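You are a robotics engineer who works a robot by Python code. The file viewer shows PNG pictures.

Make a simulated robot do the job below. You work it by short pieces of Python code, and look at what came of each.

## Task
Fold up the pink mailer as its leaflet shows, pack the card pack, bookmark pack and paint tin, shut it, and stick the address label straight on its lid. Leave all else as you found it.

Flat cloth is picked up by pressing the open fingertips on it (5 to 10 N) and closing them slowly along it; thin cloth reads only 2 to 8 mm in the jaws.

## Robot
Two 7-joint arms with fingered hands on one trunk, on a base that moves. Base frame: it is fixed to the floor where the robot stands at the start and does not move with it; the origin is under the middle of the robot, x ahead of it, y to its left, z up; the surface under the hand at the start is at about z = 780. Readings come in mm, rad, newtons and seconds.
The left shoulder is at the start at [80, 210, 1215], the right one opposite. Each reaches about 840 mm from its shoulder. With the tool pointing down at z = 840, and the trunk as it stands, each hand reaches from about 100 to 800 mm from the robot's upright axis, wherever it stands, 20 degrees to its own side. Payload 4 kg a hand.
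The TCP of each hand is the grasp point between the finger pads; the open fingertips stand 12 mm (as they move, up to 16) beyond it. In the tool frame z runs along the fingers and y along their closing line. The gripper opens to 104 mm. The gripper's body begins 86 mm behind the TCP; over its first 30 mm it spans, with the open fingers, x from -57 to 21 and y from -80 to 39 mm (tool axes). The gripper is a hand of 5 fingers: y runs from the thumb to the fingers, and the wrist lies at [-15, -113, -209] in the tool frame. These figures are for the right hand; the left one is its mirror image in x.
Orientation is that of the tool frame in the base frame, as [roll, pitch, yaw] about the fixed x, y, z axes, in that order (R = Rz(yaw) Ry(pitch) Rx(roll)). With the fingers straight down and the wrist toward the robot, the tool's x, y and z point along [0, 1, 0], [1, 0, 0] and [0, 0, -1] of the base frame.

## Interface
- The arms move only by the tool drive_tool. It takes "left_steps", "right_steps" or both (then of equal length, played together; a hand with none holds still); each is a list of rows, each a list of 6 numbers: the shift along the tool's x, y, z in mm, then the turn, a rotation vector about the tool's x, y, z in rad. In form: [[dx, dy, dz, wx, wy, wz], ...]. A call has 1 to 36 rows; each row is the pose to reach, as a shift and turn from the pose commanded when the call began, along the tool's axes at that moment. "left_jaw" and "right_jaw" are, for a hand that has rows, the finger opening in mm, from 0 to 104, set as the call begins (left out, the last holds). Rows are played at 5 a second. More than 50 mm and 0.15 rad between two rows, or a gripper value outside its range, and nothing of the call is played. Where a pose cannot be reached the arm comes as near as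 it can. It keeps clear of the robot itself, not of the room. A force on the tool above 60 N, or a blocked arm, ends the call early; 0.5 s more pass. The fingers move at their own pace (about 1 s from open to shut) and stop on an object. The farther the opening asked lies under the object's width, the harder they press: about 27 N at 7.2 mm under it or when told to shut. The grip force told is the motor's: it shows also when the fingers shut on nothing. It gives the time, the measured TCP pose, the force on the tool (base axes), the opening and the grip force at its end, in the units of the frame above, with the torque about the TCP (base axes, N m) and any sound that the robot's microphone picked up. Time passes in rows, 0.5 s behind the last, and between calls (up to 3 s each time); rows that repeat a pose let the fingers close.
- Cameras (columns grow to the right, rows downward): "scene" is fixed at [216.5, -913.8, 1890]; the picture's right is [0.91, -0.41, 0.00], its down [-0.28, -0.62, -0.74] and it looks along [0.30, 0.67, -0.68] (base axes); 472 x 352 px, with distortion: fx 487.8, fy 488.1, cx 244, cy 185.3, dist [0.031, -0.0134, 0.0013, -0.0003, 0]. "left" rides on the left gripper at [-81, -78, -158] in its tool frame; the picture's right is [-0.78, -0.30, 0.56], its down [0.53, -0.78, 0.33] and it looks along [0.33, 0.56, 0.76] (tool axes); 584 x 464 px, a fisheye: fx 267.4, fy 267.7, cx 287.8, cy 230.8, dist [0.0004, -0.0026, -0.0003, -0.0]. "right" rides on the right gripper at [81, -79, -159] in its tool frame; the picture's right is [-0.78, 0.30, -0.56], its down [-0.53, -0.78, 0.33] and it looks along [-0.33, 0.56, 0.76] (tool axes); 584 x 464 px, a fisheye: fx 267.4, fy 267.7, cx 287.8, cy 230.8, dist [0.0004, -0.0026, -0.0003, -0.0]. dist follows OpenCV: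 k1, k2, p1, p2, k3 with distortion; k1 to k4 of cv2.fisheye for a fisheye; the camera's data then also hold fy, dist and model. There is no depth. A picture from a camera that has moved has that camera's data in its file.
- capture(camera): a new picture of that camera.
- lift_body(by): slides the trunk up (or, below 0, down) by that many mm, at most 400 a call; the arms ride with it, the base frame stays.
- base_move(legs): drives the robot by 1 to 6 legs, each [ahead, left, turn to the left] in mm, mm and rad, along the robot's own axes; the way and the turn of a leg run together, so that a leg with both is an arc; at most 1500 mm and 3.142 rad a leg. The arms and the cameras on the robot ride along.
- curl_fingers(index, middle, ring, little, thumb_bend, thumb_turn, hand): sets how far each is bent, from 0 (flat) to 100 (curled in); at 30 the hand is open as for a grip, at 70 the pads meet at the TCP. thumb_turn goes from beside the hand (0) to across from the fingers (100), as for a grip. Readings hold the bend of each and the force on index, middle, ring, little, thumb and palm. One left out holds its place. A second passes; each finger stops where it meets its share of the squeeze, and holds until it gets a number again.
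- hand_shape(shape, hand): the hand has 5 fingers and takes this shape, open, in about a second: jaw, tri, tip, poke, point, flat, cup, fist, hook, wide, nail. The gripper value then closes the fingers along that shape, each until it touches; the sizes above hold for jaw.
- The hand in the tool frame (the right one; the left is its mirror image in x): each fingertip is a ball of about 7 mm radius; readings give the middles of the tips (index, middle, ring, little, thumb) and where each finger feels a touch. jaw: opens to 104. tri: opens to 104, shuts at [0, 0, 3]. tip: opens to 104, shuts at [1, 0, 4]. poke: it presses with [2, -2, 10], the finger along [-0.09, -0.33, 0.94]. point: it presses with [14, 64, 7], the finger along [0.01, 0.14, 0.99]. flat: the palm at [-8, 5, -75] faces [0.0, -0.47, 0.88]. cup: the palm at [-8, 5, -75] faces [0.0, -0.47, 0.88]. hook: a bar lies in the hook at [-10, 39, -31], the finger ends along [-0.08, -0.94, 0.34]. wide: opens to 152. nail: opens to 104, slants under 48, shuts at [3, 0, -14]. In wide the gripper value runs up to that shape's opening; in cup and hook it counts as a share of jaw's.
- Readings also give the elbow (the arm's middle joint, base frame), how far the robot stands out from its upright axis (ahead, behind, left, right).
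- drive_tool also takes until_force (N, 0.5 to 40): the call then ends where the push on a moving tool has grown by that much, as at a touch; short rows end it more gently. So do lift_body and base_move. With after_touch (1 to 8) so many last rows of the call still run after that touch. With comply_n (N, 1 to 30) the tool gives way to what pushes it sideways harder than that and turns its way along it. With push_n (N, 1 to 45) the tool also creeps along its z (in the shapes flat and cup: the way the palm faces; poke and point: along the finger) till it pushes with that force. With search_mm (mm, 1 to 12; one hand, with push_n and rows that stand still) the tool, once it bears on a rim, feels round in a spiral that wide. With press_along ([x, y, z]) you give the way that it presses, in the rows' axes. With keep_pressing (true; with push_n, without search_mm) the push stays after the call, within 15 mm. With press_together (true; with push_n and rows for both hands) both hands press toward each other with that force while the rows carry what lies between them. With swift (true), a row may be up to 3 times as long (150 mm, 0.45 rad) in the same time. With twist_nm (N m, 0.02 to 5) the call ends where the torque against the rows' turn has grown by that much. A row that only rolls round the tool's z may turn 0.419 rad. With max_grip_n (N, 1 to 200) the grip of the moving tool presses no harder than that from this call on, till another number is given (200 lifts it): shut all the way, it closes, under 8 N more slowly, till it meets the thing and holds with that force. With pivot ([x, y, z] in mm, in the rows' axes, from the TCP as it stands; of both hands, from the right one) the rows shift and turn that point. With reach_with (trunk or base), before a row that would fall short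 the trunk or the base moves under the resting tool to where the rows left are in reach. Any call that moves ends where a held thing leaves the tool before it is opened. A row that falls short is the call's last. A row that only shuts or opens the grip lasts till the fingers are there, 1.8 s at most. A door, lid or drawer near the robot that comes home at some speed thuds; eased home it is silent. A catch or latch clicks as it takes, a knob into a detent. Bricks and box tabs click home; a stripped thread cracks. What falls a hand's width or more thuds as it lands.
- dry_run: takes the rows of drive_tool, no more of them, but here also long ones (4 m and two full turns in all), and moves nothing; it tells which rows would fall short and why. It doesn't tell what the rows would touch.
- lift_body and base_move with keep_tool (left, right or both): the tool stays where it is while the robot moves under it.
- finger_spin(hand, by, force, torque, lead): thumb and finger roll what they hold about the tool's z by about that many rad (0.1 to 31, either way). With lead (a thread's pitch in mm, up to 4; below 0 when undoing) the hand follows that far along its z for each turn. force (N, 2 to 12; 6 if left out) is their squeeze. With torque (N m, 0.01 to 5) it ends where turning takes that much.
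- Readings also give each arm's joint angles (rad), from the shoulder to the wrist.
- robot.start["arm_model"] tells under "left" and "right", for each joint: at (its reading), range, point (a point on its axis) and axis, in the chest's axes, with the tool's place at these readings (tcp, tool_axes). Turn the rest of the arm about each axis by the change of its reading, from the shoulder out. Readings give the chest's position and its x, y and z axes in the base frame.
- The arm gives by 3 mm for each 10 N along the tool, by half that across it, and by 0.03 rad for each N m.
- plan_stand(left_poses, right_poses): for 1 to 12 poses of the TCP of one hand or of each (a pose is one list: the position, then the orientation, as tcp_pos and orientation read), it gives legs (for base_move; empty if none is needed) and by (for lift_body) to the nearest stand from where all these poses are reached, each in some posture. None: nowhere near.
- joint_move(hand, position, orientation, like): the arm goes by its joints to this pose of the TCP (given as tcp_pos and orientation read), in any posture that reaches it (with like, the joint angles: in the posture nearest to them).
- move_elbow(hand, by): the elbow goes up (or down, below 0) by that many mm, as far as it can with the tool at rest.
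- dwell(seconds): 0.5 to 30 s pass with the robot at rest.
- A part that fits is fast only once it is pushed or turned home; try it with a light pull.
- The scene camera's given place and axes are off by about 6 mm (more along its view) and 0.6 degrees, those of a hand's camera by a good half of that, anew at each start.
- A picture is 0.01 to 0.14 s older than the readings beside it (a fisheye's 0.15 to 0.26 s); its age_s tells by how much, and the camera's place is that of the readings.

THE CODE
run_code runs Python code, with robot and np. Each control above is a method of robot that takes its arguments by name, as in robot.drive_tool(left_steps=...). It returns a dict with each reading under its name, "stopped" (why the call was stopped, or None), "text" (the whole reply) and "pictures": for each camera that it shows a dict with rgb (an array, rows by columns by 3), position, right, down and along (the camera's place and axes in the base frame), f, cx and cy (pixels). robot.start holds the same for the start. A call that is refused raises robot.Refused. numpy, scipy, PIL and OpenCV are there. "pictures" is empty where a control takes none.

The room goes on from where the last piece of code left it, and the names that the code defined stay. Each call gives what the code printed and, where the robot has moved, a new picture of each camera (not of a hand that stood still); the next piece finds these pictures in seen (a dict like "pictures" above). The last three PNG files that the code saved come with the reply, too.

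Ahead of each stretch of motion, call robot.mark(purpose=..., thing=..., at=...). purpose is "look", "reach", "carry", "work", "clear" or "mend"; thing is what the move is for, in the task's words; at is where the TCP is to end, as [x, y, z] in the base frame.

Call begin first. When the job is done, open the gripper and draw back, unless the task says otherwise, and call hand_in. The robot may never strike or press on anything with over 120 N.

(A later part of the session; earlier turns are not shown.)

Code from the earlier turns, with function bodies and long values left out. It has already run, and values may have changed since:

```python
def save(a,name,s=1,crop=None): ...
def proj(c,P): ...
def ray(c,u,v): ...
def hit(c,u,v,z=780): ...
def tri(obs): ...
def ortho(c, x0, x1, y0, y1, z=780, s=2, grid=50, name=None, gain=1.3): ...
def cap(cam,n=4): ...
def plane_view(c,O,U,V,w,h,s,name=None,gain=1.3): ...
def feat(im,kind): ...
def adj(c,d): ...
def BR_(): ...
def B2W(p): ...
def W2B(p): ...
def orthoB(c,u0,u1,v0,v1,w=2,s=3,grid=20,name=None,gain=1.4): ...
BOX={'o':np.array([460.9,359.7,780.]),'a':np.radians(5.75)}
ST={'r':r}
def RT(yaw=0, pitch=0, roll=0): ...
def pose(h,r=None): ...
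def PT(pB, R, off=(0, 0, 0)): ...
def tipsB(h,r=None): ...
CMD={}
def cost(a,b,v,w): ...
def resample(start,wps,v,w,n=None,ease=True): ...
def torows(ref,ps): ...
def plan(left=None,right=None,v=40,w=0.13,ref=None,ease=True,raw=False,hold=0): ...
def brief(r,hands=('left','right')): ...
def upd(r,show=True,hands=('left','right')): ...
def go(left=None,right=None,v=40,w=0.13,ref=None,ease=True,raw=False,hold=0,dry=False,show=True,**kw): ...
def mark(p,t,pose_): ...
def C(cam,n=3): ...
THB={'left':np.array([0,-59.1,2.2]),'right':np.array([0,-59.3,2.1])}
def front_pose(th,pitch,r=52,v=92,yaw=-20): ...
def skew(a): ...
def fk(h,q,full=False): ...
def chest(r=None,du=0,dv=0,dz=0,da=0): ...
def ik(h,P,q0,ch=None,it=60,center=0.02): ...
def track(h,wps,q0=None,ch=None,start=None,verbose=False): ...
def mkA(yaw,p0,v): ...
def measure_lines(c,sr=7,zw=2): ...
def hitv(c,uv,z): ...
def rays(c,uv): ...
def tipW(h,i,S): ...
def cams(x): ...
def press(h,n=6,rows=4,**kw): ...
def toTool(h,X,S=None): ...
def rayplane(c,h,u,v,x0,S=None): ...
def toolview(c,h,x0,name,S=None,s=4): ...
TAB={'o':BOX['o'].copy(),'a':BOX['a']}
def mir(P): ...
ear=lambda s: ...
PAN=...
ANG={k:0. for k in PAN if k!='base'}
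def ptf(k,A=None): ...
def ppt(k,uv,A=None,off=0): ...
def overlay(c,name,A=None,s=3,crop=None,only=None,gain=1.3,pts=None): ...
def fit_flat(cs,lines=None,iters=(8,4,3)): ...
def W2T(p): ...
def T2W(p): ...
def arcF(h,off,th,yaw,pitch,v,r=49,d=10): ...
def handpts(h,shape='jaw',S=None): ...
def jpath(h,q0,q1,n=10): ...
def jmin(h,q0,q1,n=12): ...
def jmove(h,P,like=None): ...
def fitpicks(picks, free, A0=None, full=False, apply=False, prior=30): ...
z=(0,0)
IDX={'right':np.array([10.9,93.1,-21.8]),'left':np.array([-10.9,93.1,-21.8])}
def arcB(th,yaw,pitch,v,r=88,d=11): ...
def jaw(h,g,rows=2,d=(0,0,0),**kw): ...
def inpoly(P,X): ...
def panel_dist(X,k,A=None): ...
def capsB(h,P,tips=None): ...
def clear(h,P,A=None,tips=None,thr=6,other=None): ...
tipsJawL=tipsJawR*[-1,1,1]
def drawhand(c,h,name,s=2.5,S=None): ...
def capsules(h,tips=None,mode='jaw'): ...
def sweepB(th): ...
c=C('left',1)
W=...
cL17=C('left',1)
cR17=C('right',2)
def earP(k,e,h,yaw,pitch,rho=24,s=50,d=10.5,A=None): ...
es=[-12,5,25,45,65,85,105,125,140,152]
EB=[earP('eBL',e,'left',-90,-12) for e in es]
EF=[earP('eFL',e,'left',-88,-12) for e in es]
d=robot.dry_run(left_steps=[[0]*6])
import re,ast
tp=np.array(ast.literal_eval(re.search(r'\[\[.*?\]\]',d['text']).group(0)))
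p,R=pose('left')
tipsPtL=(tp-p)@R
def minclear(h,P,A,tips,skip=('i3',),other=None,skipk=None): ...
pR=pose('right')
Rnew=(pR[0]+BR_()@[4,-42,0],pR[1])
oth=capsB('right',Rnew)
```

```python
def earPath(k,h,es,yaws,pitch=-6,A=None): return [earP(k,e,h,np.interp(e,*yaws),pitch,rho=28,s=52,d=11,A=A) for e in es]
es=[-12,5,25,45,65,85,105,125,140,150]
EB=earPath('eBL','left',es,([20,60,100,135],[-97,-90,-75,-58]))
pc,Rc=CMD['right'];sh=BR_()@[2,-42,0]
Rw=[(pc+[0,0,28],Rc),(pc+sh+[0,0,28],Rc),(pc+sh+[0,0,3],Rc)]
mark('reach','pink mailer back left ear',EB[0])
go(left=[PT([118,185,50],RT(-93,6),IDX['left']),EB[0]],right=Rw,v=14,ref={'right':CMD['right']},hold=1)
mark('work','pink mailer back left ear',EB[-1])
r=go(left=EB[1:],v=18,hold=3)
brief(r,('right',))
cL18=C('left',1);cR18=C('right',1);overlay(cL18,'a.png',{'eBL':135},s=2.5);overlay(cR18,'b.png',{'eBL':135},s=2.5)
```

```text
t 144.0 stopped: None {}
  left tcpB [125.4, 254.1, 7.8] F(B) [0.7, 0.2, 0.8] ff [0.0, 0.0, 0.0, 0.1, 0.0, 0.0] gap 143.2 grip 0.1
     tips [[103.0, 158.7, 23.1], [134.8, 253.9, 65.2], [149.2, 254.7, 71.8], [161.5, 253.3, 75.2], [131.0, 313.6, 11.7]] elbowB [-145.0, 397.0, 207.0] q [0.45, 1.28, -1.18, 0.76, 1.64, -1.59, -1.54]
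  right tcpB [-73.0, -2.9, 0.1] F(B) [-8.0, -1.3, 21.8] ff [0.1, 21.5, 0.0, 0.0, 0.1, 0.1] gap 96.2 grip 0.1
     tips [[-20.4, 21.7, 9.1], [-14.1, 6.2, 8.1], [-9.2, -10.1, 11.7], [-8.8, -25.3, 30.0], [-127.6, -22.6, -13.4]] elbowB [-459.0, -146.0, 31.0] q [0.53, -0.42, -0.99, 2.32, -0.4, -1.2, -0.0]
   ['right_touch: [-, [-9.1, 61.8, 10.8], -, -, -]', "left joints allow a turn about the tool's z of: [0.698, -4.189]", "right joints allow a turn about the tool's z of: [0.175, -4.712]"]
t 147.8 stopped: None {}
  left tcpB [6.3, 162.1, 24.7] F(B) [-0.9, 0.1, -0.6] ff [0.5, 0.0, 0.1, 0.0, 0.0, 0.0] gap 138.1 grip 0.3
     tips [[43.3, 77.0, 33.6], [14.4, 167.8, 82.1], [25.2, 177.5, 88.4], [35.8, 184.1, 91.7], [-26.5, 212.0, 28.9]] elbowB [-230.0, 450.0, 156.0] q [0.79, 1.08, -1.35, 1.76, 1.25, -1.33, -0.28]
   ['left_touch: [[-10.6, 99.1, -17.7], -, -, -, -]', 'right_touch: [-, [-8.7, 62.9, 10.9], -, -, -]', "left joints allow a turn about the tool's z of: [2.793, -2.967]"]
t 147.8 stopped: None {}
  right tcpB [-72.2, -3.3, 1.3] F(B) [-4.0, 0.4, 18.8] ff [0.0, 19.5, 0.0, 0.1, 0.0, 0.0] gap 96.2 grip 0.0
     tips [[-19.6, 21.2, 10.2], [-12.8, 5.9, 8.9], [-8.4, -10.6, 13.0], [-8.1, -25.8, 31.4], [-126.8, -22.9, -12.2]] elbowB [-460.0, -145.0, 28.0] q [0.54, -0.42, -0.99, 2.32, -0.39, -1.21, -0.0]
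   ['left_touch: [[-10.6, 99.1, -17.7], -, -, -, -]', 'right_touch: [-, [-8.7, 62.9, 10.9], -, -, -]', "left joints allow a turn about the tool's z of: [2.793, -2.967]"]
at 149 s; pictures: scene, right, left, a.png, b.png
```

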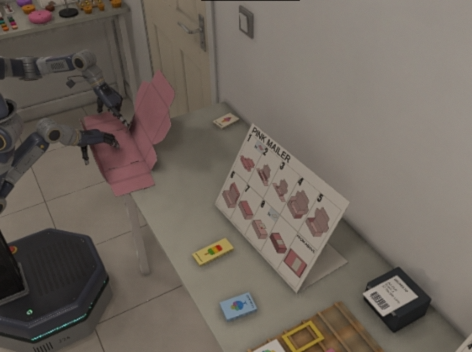

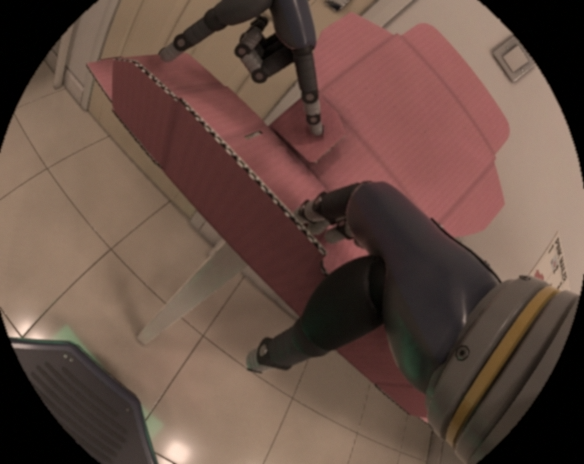

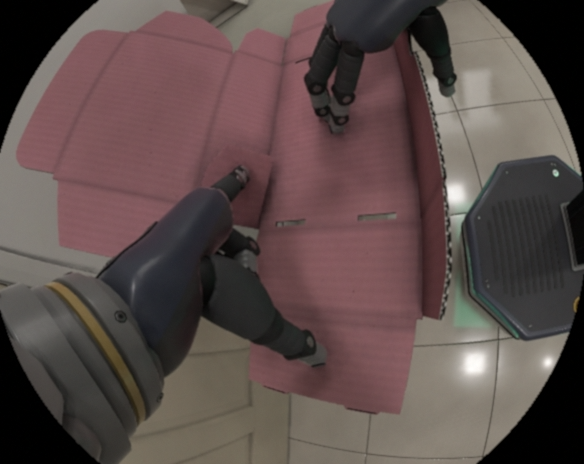

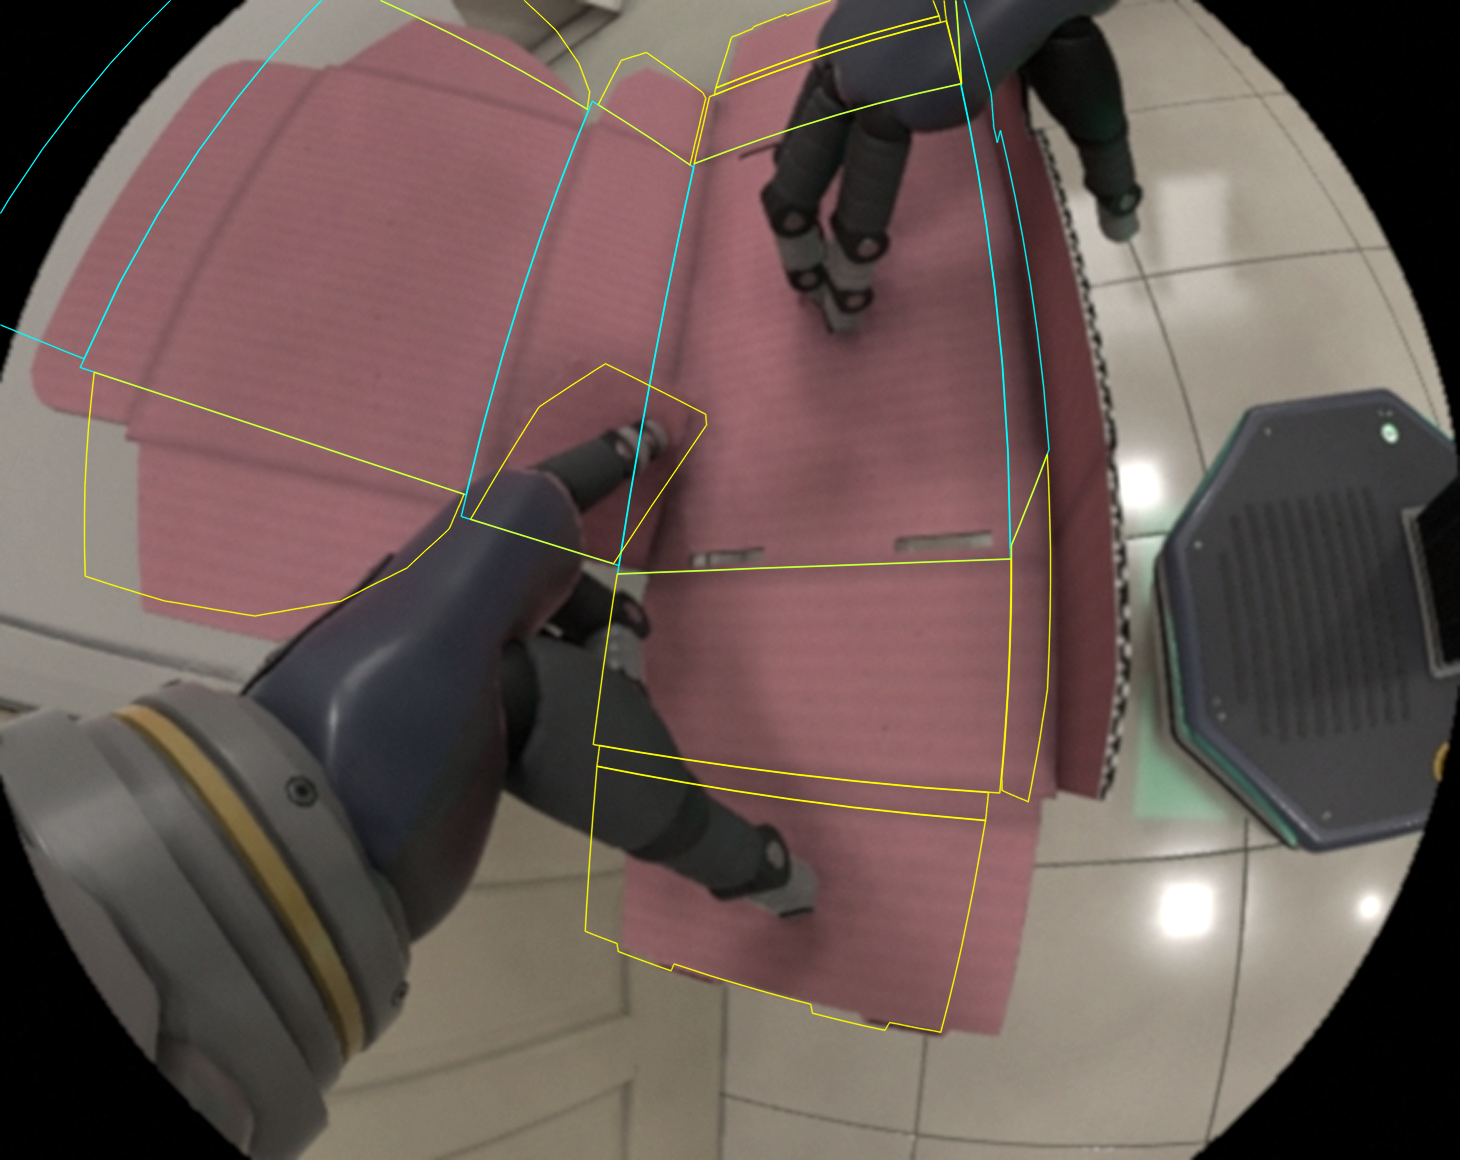

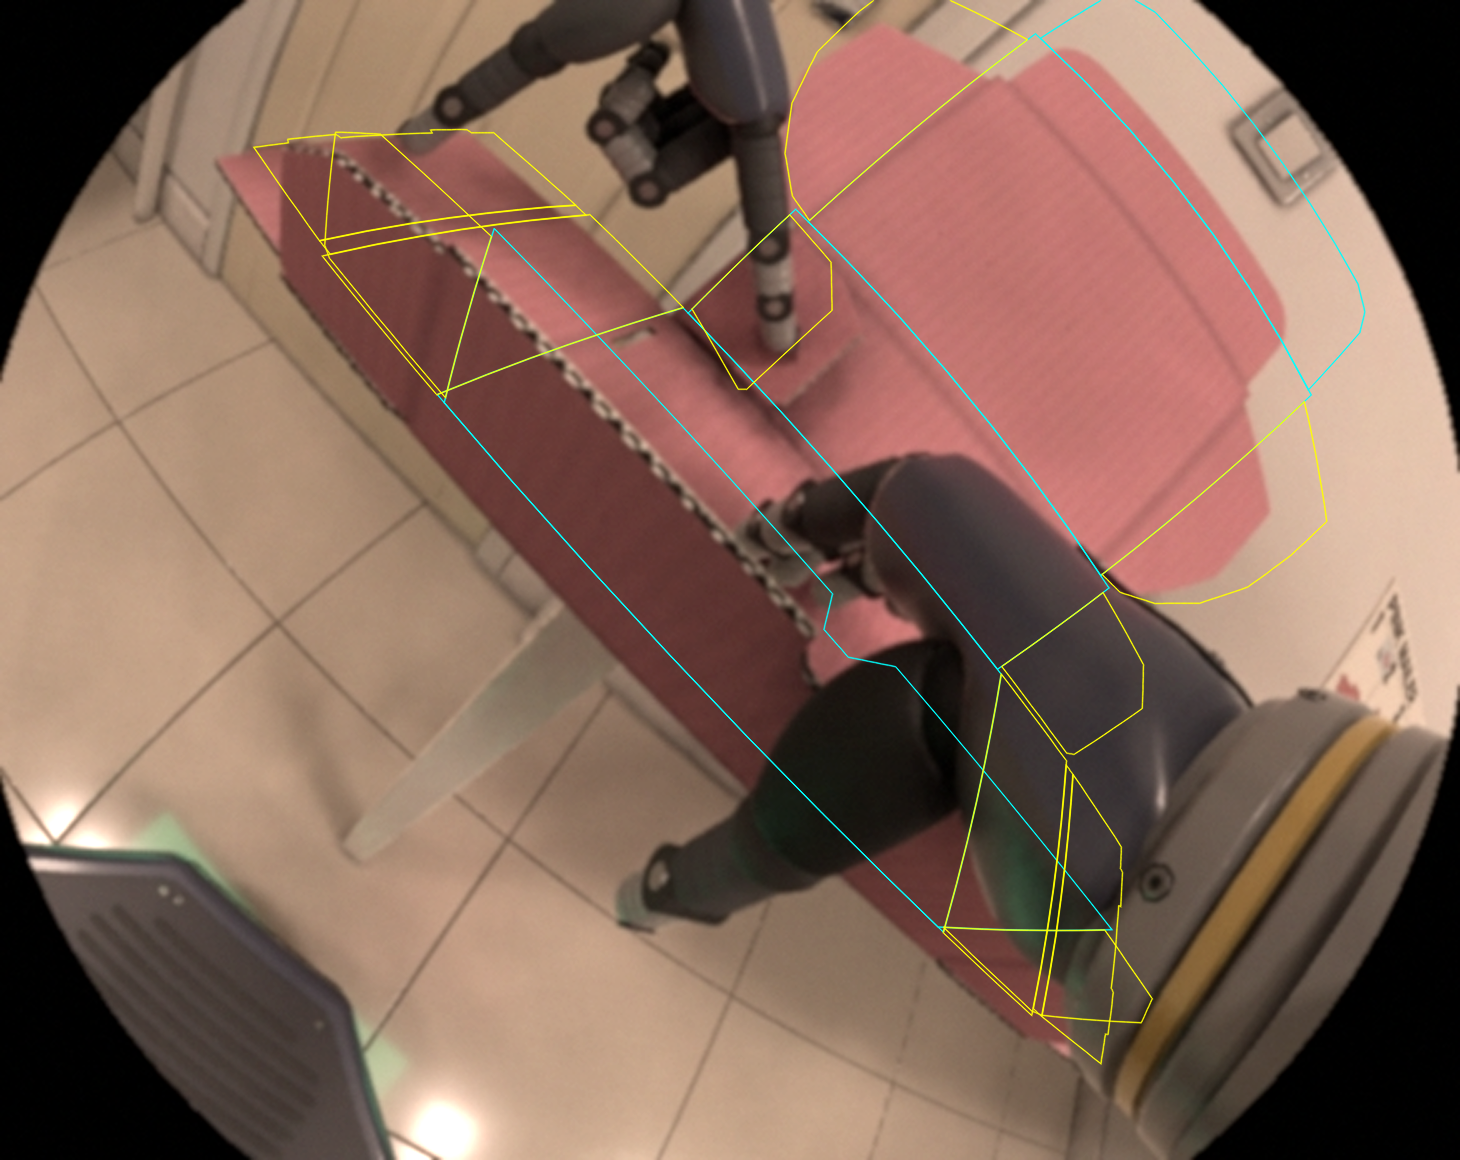

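```python
pk=[(cL18,'base',(-54.5,109.7),(992,540),2.5,z),(cL18,'base',(-23.5,109.7),(895,546),2.5,z),(cL18,'base',(23.5,109.7),(765,555),2.5,z),(cL18,'base',(54.5,109.7),(692,559),2.5,z),
(cL18,'iL',(-68,257),(1001,1034),2.5,z),(cL18,'iL',(68,257),(621,947),2.5,z),(cL18,'sL',(-74.6,183.5),(1056,797),2.5,z),(cL18,'base',(54.5,-109.7),(740,157),2.5,z),
(cL18,'L',(287.7,104.5),(126,438),2.5,z),(cL18,'L',(287.7,-104.5),(328,66),2.5,z),(cL18,'B',(142.7,-108),(592,122),2.5,z),(cR18,'L',(287.7,104.5),(1000,80),2.5,z),(cR18,'L',(287.7,-104.5),(1247,388),2.5,z),
(cR18,'eBL',(124,182.5),(862,338),2.5,z),(cR18,'eBL',(78,182),(782,403),2.5,z),(cL18,'eFL',(-124,182.5),(1101,798),2.5,z)]
A,R,t=fitpicks(pk,['B','L','F','eBL'],{'B':58,'eBL':135},prior=100,apply=True)
ANG.update(B=74,eBL=76,L=0)
W=[PT([22,105,38],RT(-60,-6),IDX['left']),PT([10,150,42],RT(-64,-6),IDX['left']),PT([-20,195,42],RT(-65,-6),IDX['left'])]
print(tipsB('left')[0])
mark('clear','pink mailer back left ear',W[-1])
go(left=W,v=22,hold=2)
cL19=C('left',1);cR19=C('right',1);overlay(cL19,'a.png',s=2.5);overlay(cR19,'b.png',s=2.5)
```

```text
pose [-12.8   0.7   1.1] {'B': np.float64(58.8), 'L': np.float64(-1.8), 'F': np.float64(75.7), 'eBL': np.float64(159.4)} res [[0.6, -0.8], [0.6, -0.7], [-0.0, -0.7], [-0.6, -0.2], [-0.9, 2.0], [-0.7, 0.8], [-0.0, -1.5], [0.4, -1.1], [-1.0, -1.4], [-1.6, 0.3], [-1.4, 0.3], [-1.5, -0.7], [-1.1, 1.4], [0.3, -0.5], [-1.4, 3.0], [0.0, 0.9]]
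[57.58527468 75.16629219 33.56765541]
t 151.6 stopped: None {}
  left tcpB [-51.3, 287.6, 27.7] F(B) [0.2, 0.2, 0.8] ff [0.0, 0.0, 0.0, 0.0, 0.0, 0.0] gap 143.6 grip 0.1
     tips [[-20.2, 193.7, 41.4], [-42.6, 292.1, 85.1], [-30.8, 300.4, 91.5], [-19.4, 305.7, 94.8], [-77.9, 341.1, 32.1]] elbowB [-330.0, 495.0, 144.0] q [1.29, 1.03, -1.37, 1.89, 1.46, -1.5, -0.71]
   ['right_touch: [-, [-8.7, 62.0, 10.8], -, -, -]', "left joints allow a turn about the tool's z of: [2.793, -1.745]"]
at 153 s; pictures: scene, left, a.png, b.png
```

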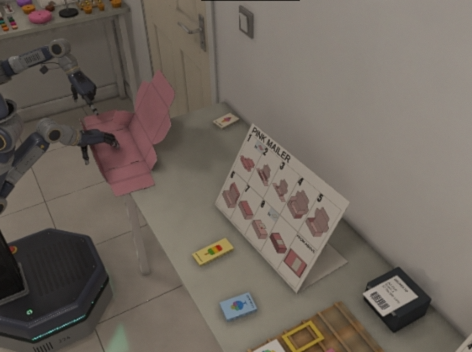

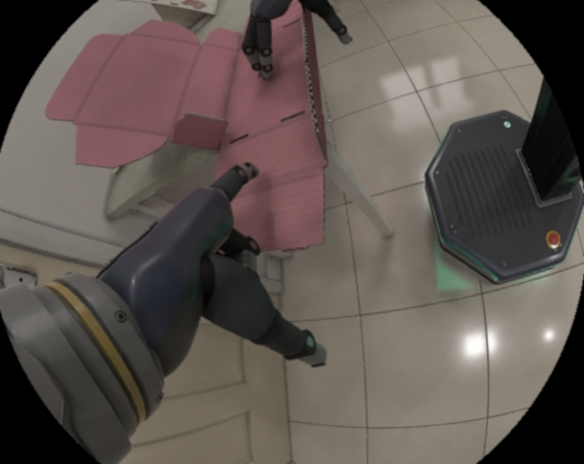

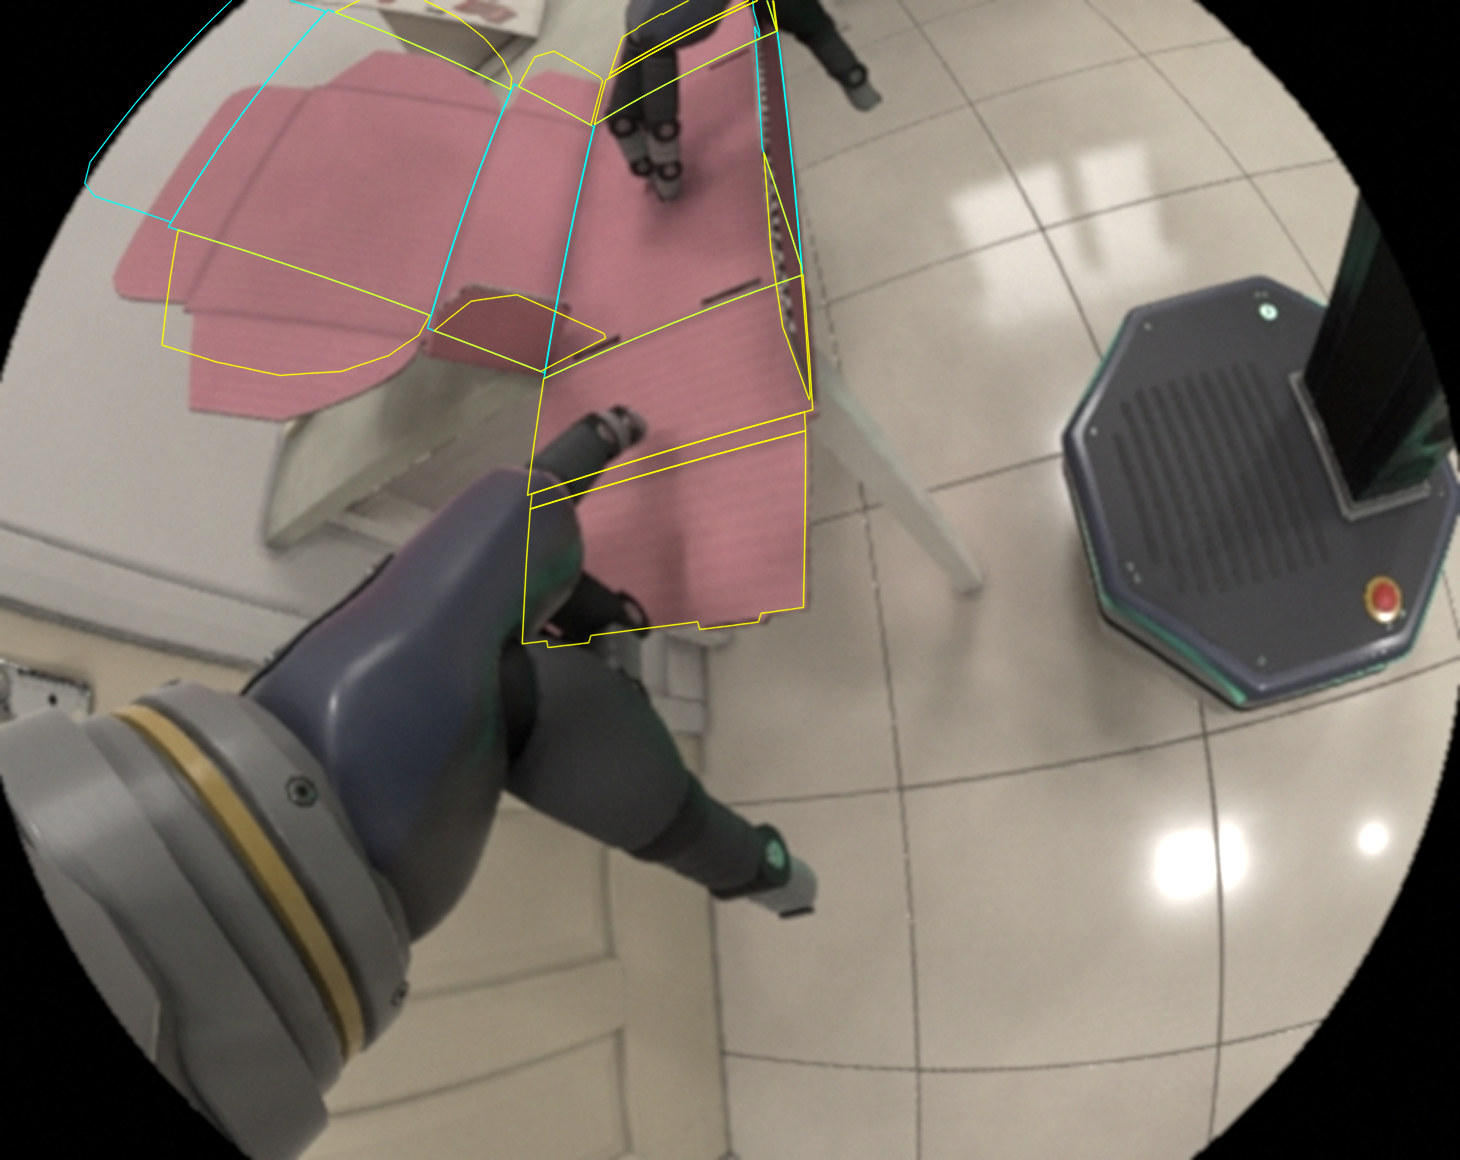

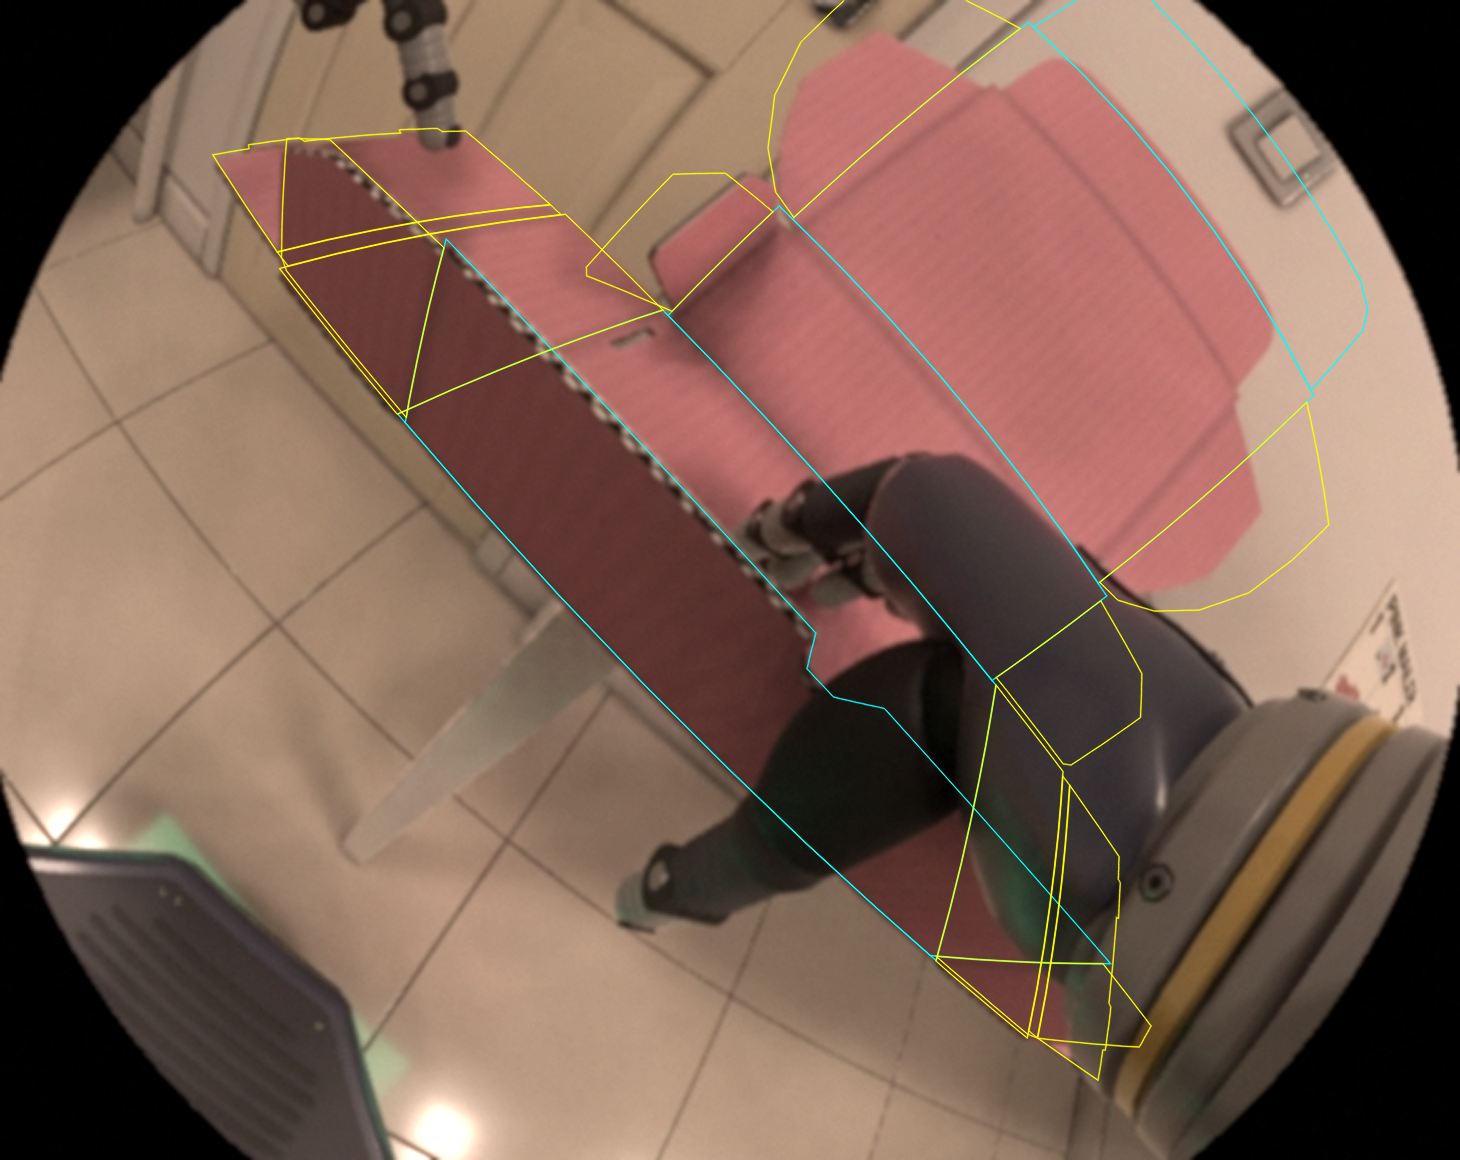

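```python
pk=[(cL19,'base',(-54.5,109.7),(761,282),2.5,z),(cL19,'base',(-23.5,109.7),(702,303),2.5,z),(cL19,'base',(23.5,109.7),(619,339),2.5,z),(cR19,'base',(23.5,109.7),(613,345),2.5,z),(cR19,'base',(54.5,109.7),(652,331),2.5,z),
(cL19,'iL',(-68,257),(808,608),2.5,z),(cL19,'sL',(-74.6,183.5),(817,412),2.5,z),
(cL19,'L',(287.7,104.5),(184,312),2.5,z),(cL19,'L',(287.7,-104.5),(312,86),2.5,z),(cR19,'L',(287.7,104.5),(992,87),2.5,z),(cR19,'L',(287.7,-104.5),(1237,395),2.5,z),(cL19,'B',(142.7,108),(420,345),2.5,z),(cR19,'B',(142.7,108),(785,222),2.5,z),
(cR19,'eBL',(124,182.5),(745,177),2.5,z),(cR19,'eBL',(78,182),(652,253),2.5,z),(cL19,'eBL',(78,182),(567,306),2.5,z),(cL19,'eBL',(124,182.5),(470,288),2.5,z),(cR19,'eFL',(-124,182.5),(291,149),2.5,z),(cR19,'F',(-141.4,10),(812,637),2.5,z)]
A,R,t=fitpicks(pk,['B','L','F','eBL'],{'B':58,'eBL':110},prior=100,apply=True)
print(W2T(BOX['o']),np.degrees(BOX['a']-TAB['a']));brief(ST['r'])
print('left edge',[np.round(W2B(T2W([u,331,0]))) for u in(-102,0,100)]);print('front edge',[np.round(W2B(T2W([-102,v,0]))) for v in(0,50,130,250)])
```

```text
pose [ 0.1 -0.2 -0.1] {'B': np.float64(57.0), 'L': np.float64(-2.5), 'F': np.float64(74.7), 'eBL': np.float64(86.0)} res [[-0.7, -1.3], [-1.1, -0.6], [-0.2, -1.7], [-1.9, -0.6], [-1.0, -1.2], [-2.5, -0.4], [-2.3, -1.0], [-1.3, -0.8], [-0.4, 0.1], [-0.4, -0.0], [-0.8, -0.3], [0.3, -1.4], [1.3, 1.4], [0.4, -2.9], [-2.0, -0.4], [0.7, -2.7], [-0.9, -4.4], [-2.5, -4.1], [0.2, -0.3]]
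[-62.32494697 247.51547453   0.        ] -5.41053545828706
t 151.6 stopped: None {}
  left tcpB [-51.9, 287.7, 27.7] F(B) [0.2, 0.2, 0.8] ff [0.0, 0.0, 0.0, 0.0, 0.0, 0.0] gap 143.6 grip 0.1
     tips [[-20.6, 193.8, 41.4], [-43.1, 292.2, 85.1], [-31.3, 300.5, 91.5], [-20.0, 305.8, 94.8], [-78.5, 341.1, 32.1]] elbowB [-331.0, 495.0, 144.0] q [1.29, 1.03, -1.37, 1.89, 1.46, -1.5, -0.71]
  right tcpB [-59.3, -2.5, 1.7] F(B) [-2.8, 0.5, 20.2] ff [0.0, 19.9, 0.1, 0.0, 0.0, 0.0] gap 96.2 grip 0.0
     tips [[-6.3, 21.1, 10.7], [-0.7, 5.3, 9.0], [4.4, -10.8, 13.5], [4.5, -26.1, 31.8], [-114.1, -21.2, -11.9]] elbowB [-445.0, -143.0, 27.0] q [0.54, -0.42, -1.0, 2.32, -0.39, -1.21, -0.0]
   ['right_touch: [-, [-8.7, 62.0, 10.8], -, -, -]', "left joints allow a turn about the tool's z of: [2.793, -1.745]"]
left edge [array([-47.,  79.,   0.]), array([54., 89.,  0.]), array([154.,  98.,   0.])]
front edge [array([ -16., -250.,    0.]), array([ -21., -200.,    0.]), array([ -28., -121.,    0.]), array([-40.,  -1.,   0.])]
at 153 s; pictures: none, as the robot has not moved
```

```python
es=[-14,5,25,45,65,85,105,125,145,160]
EF=earPath('eFL','left',es,([20,100,160],[-65,-78,-88]))
oth=capsB('right',pose('right'))
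pre=[PT([-75,200,36],RT(-65,-6),IDX['left']),PT([-104,186,28],RT(-65,-6),IDX['left'])]
for e,P in zip([0,0]+es,pre+EF): print(e,minclear('left',P,{'eFL':max(e,0)},tipsPtL,other=oth,skipk='eFL'),clear('right',pose('right'),{'eFL':e},thr=0),end=' | ')
print(track('left',pre+EF)[:2])
mark('work','pink mailer front left ear',EF[-1])
r=go(left=pre+EF,v=19,hold=3)
cL20=C('left',1);cR20=C('right',1);overlay(cL20,'a.png',{'eFL':155},s=2.5)
```

```text
0 (25, 'eFL:i2') {'base:m3': 0} | 0 (21, 'eFL:i2') {'base:m3': 0} | -14 (17, 'eFL:i1') {'base:m3': 0} | 5 (7, 'eFL:i2') {'base:m3': 0} | 25 (10, 'eFL:i2') {'base:m3': 0} | 45 (12, 'eFL:i2') {'base:m3': 0} | 65 (14, 'eFL:i2') {'base:m3': 0} | 85 (15, 'eFL:i2') {'base:m3': 0} | 105 (15, 'eFL:i2') {'base:m3': 0} | 125 (14, 'eFL:i2') {'base:m3': 0} | 145 (13, 'eFL:i2') {'base:m3': 0} | 160 (11, 'eFL:i2') {'base:m3': 0} | (np.float64(0.0), np.float64(0.28))
t 157.7 stopped: None {}
  left tcpB [-47.5, 163.6, 24.0] F(B) [0.8, -0.4, 0.0] ff [0.7, 0.0, 0.0, 0.1, 0.0, 0.0] gap 138.2 grip 0.2
     tips [[-64.2, 70.3, 33.5], [-37.4, 164.4, 81.3], [-23.2, 167.3, 87.6], [-10.7, 167.7, 90.9], [-51.0, 223.2, 28.4]] elbowB [-230.0, 465.0, 148.0] q [0.87, 1.05, -1.38, 1.85, 1.47, -1.48, -0.74]
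   ['left_touch: [[-24.6, 97.0, -18.1], -, -, -, -]', 'right_touch: [-, [-8.6, 61.3, 11.2], -, -, -]', "left joints allow a turn about the tool's z of: [2.793, -1.745]"]
at 159 s; pictures: scene, left, a.png
```

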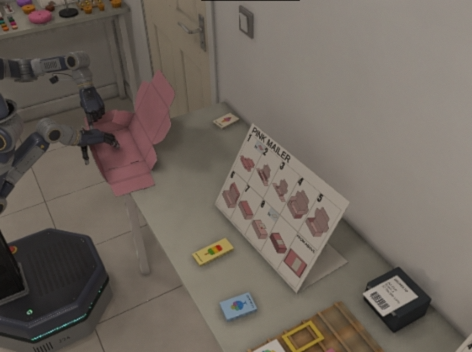

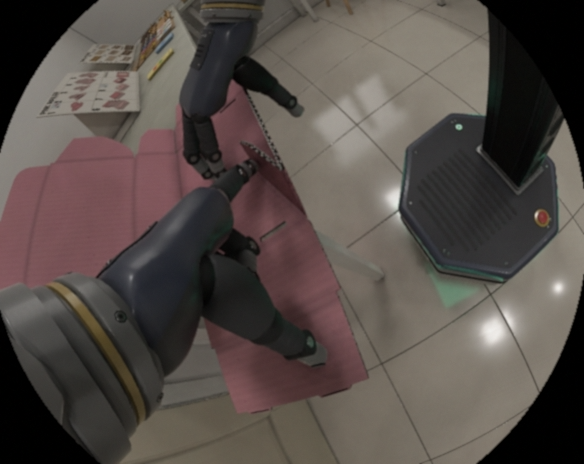

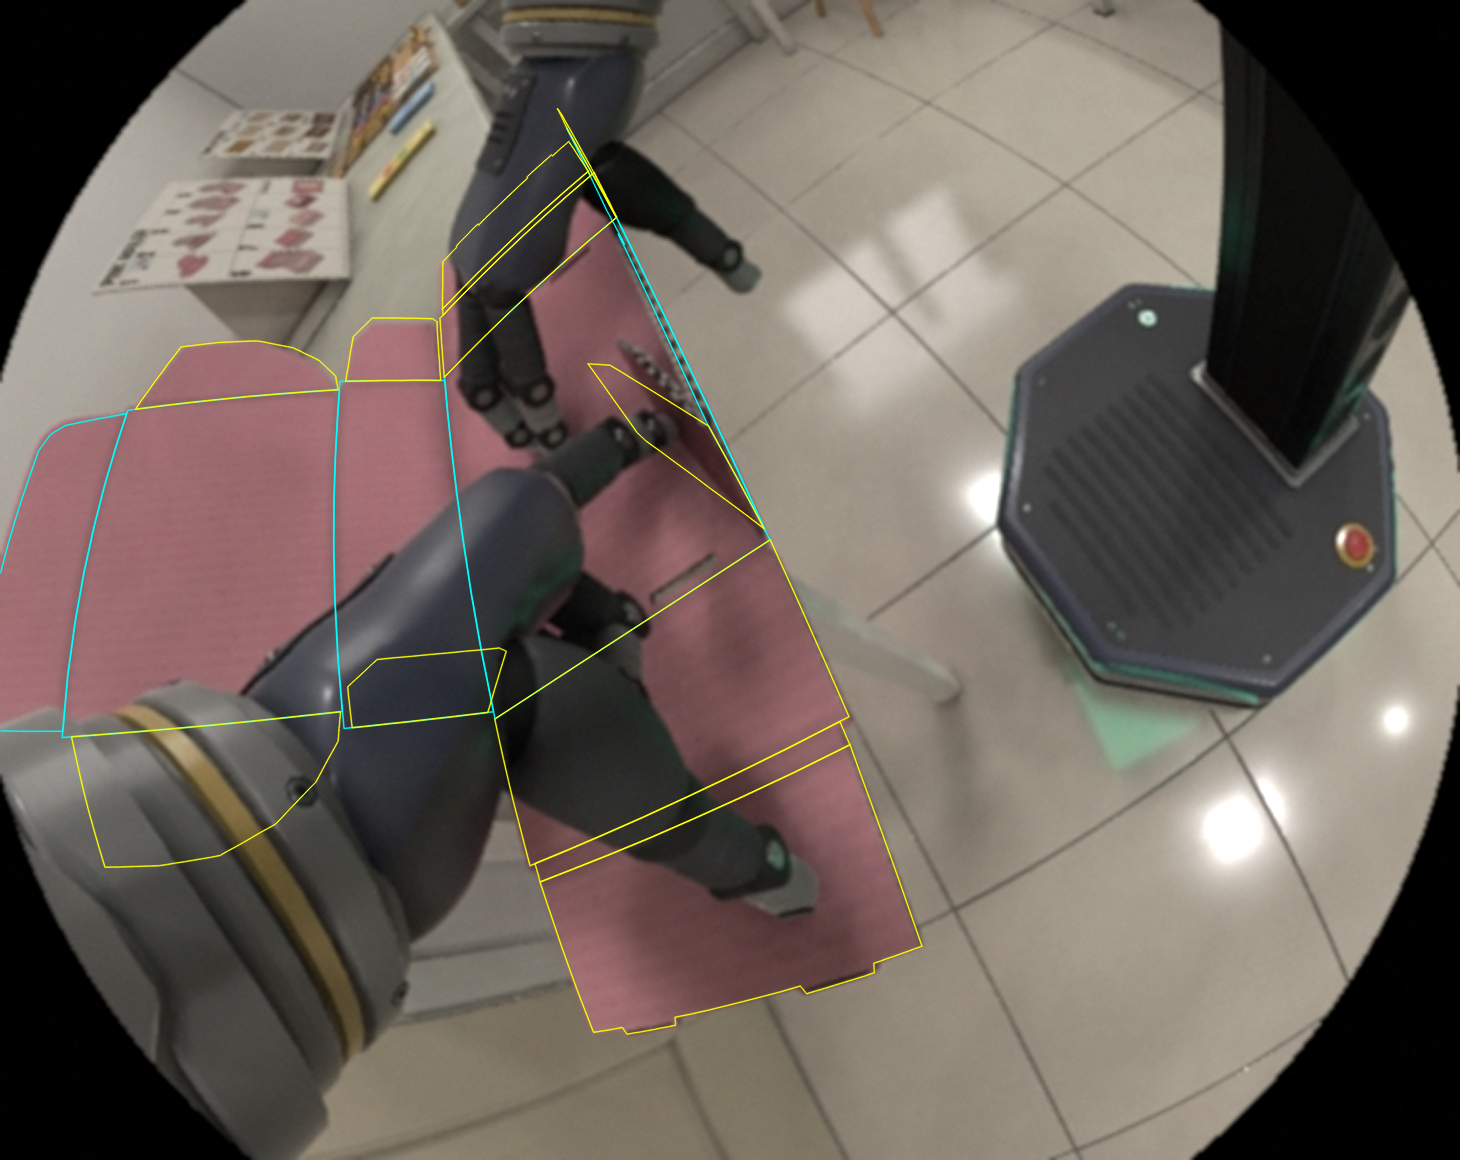

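```python
ANG.update(eFL=90,F=76)
tipsPtR=tipsPtL*[-1,1,1];MID={'left':np.array([11,59,4.]),'right':np.array([-11,59,4.])}
for pitch in(0,-8,-14):
    for u in(0,10,20):
        P=PT([u,25,9],RT(-15,pitch),MID['left']);print(pitch,u,clear('left',P,{'F':90,'B':90},tipsJawL,thr=8),np.round(W2B(P[0]+P[1]@THB['left'])))
Lhold=PT([10,25,9],RT(-15,-8),MID['left']);oth=capsB('left',Lhold,tipsJawL)
for yaw in(100,112,125):
    for u in(112,122,132):
        print(yaw,u,minclear('right',PT([u,-160,30],RT(yaw,-4),IDX['right']),{},tipsPtR,skip=()),end=' | ')
    print()
def ebr(e): 
    return earP('eBR',e,'right',np.interp(e,[0,30,60,100,135],[112,100,90,75,58]),-6,rho=np.interp(e,[30,90],[42,24]),s=52,d=11,A={'B':np.interp(e,[0,25,70,130],[80,86,84,76])})
for e in(0,25,50,75,100,125,145,163): print(e,np.round(W2B(ebr(e)[0]+ebr(e)[1]@IDX['right'])),minclear('right',ebr(e),{'eBR':e,'B':np.interp(e,[0,25,70,130],[80,86,84,76]),'F':88},tipsPtR,other=oth,skipk='eBR'))
```

```text
0 0 {'base:i3': 1, 'base:m3': 1, 'base:r3': 3, 'table:i3': 3, 'table:m3': 3, 'table:r3': 6} [-117.   45.   11.]
0 10 {'F:t1': 7, 'base:i3': 1, 'base:m3': 1, 'base:r3': 3, 'table:i3': 3, 'table:m3': 3, 'table:r3': 6} [-107.   45.   11.]
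0 20 {'F:t1': -2, 'F:t2': 5, 'base:i3': 1, 'base:m3': 1, 'base:r3': 3, 'table:i3': 3, 'table:m3': 3, 'table:r3': 6} [-97.  45.  11.]
-8 0 {'base:i3': 1, 'base:m3': 0, 'base:r3': 3, 'table:i3': 4, 'table:m3': 3, 'table:r3': 6} [-116.   45.   27.]
-8 10 {'F:t1': 6, 'base:i3': 1, 'base:m3': 0, 'base:r3': 3, 'table:i3': 4, 'table:m3': 3, 'table:r3': 6} [-106.   45.   27.]
-8 20 {'F:t1': 0, 'F:t2': -1, 'F:t3': 8, 'base:i3': 1, 'base:m3': 0, 'base:r3': 3, 'table:i3': 4, 'table:m3': 3, 'table:r3': 6} [-96.  45.  27.]
-14 0 {'base:i3': 1, 'base:m3': 0, 'base:r3': 3, 'table:i3': 4, 'table:m3': 3, 'table:r3': 6} [-113.   44.   39.]
-14 10 {'F:t2': 6, 'base:i3': 1, 'base:m3': 0, 'base:r3': 3, 'table:i3': 4, 'table:m3': 3, 'table:r3': 6} [-103.   44.   39.]
-14 20 {'F:t2': -3, 'F:t3': 3, 'base:i3': 1, 'base:m3': 0, 'base:r3': 3, 'table:i3': 4, 'table:m3': 3, 'table:r3': 6} [-93.  44.  39.]
100 112 (-1, 'eBR:i2') | 100 122 (7, 'table:t3') | 100 132 (7, 'table:t3') | 
112 112 (2, 'eBR:i2') | 112 122 (7, 'table:t3') | 112 132 (7, 'table:t3') | 
125 112 (4, 'eBR:i2') | 125 122 (7, 'table:t3') | 125 132 (7, 'table:t3') | 
0 [  93. -164.   42.] (7, 'eBR:i2')
25 [  65. -164.   45.] (11, 'eBR:i2')
50 [  45. -154.   41.] (13, 'eBR:i2')
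75 [  31. -137.   36.] (14, 'eBR:i2')
100 [  26. -114.   35.] (16, 'eBR:i2')
125 [ 32. -92.  37.] (17, 'eBR:i2')
145 [ 43. -76.  35.] (15, 'iR:t3')
163 [ 55. -66.  32.] (12, 'iR:t3')
at 159 s; pictures: none, as the robot has not moved
```

```python
import inspect
cs=C('scene');cl=C('left');cr=C('right')
save(cs['rgb'],'s.png',2)
overlay(cl,'l.png',s=2)
overlay(cr,'r.png',s=2)
```

```text
at 164 s; pictures: s.png, l.png, r.png
```

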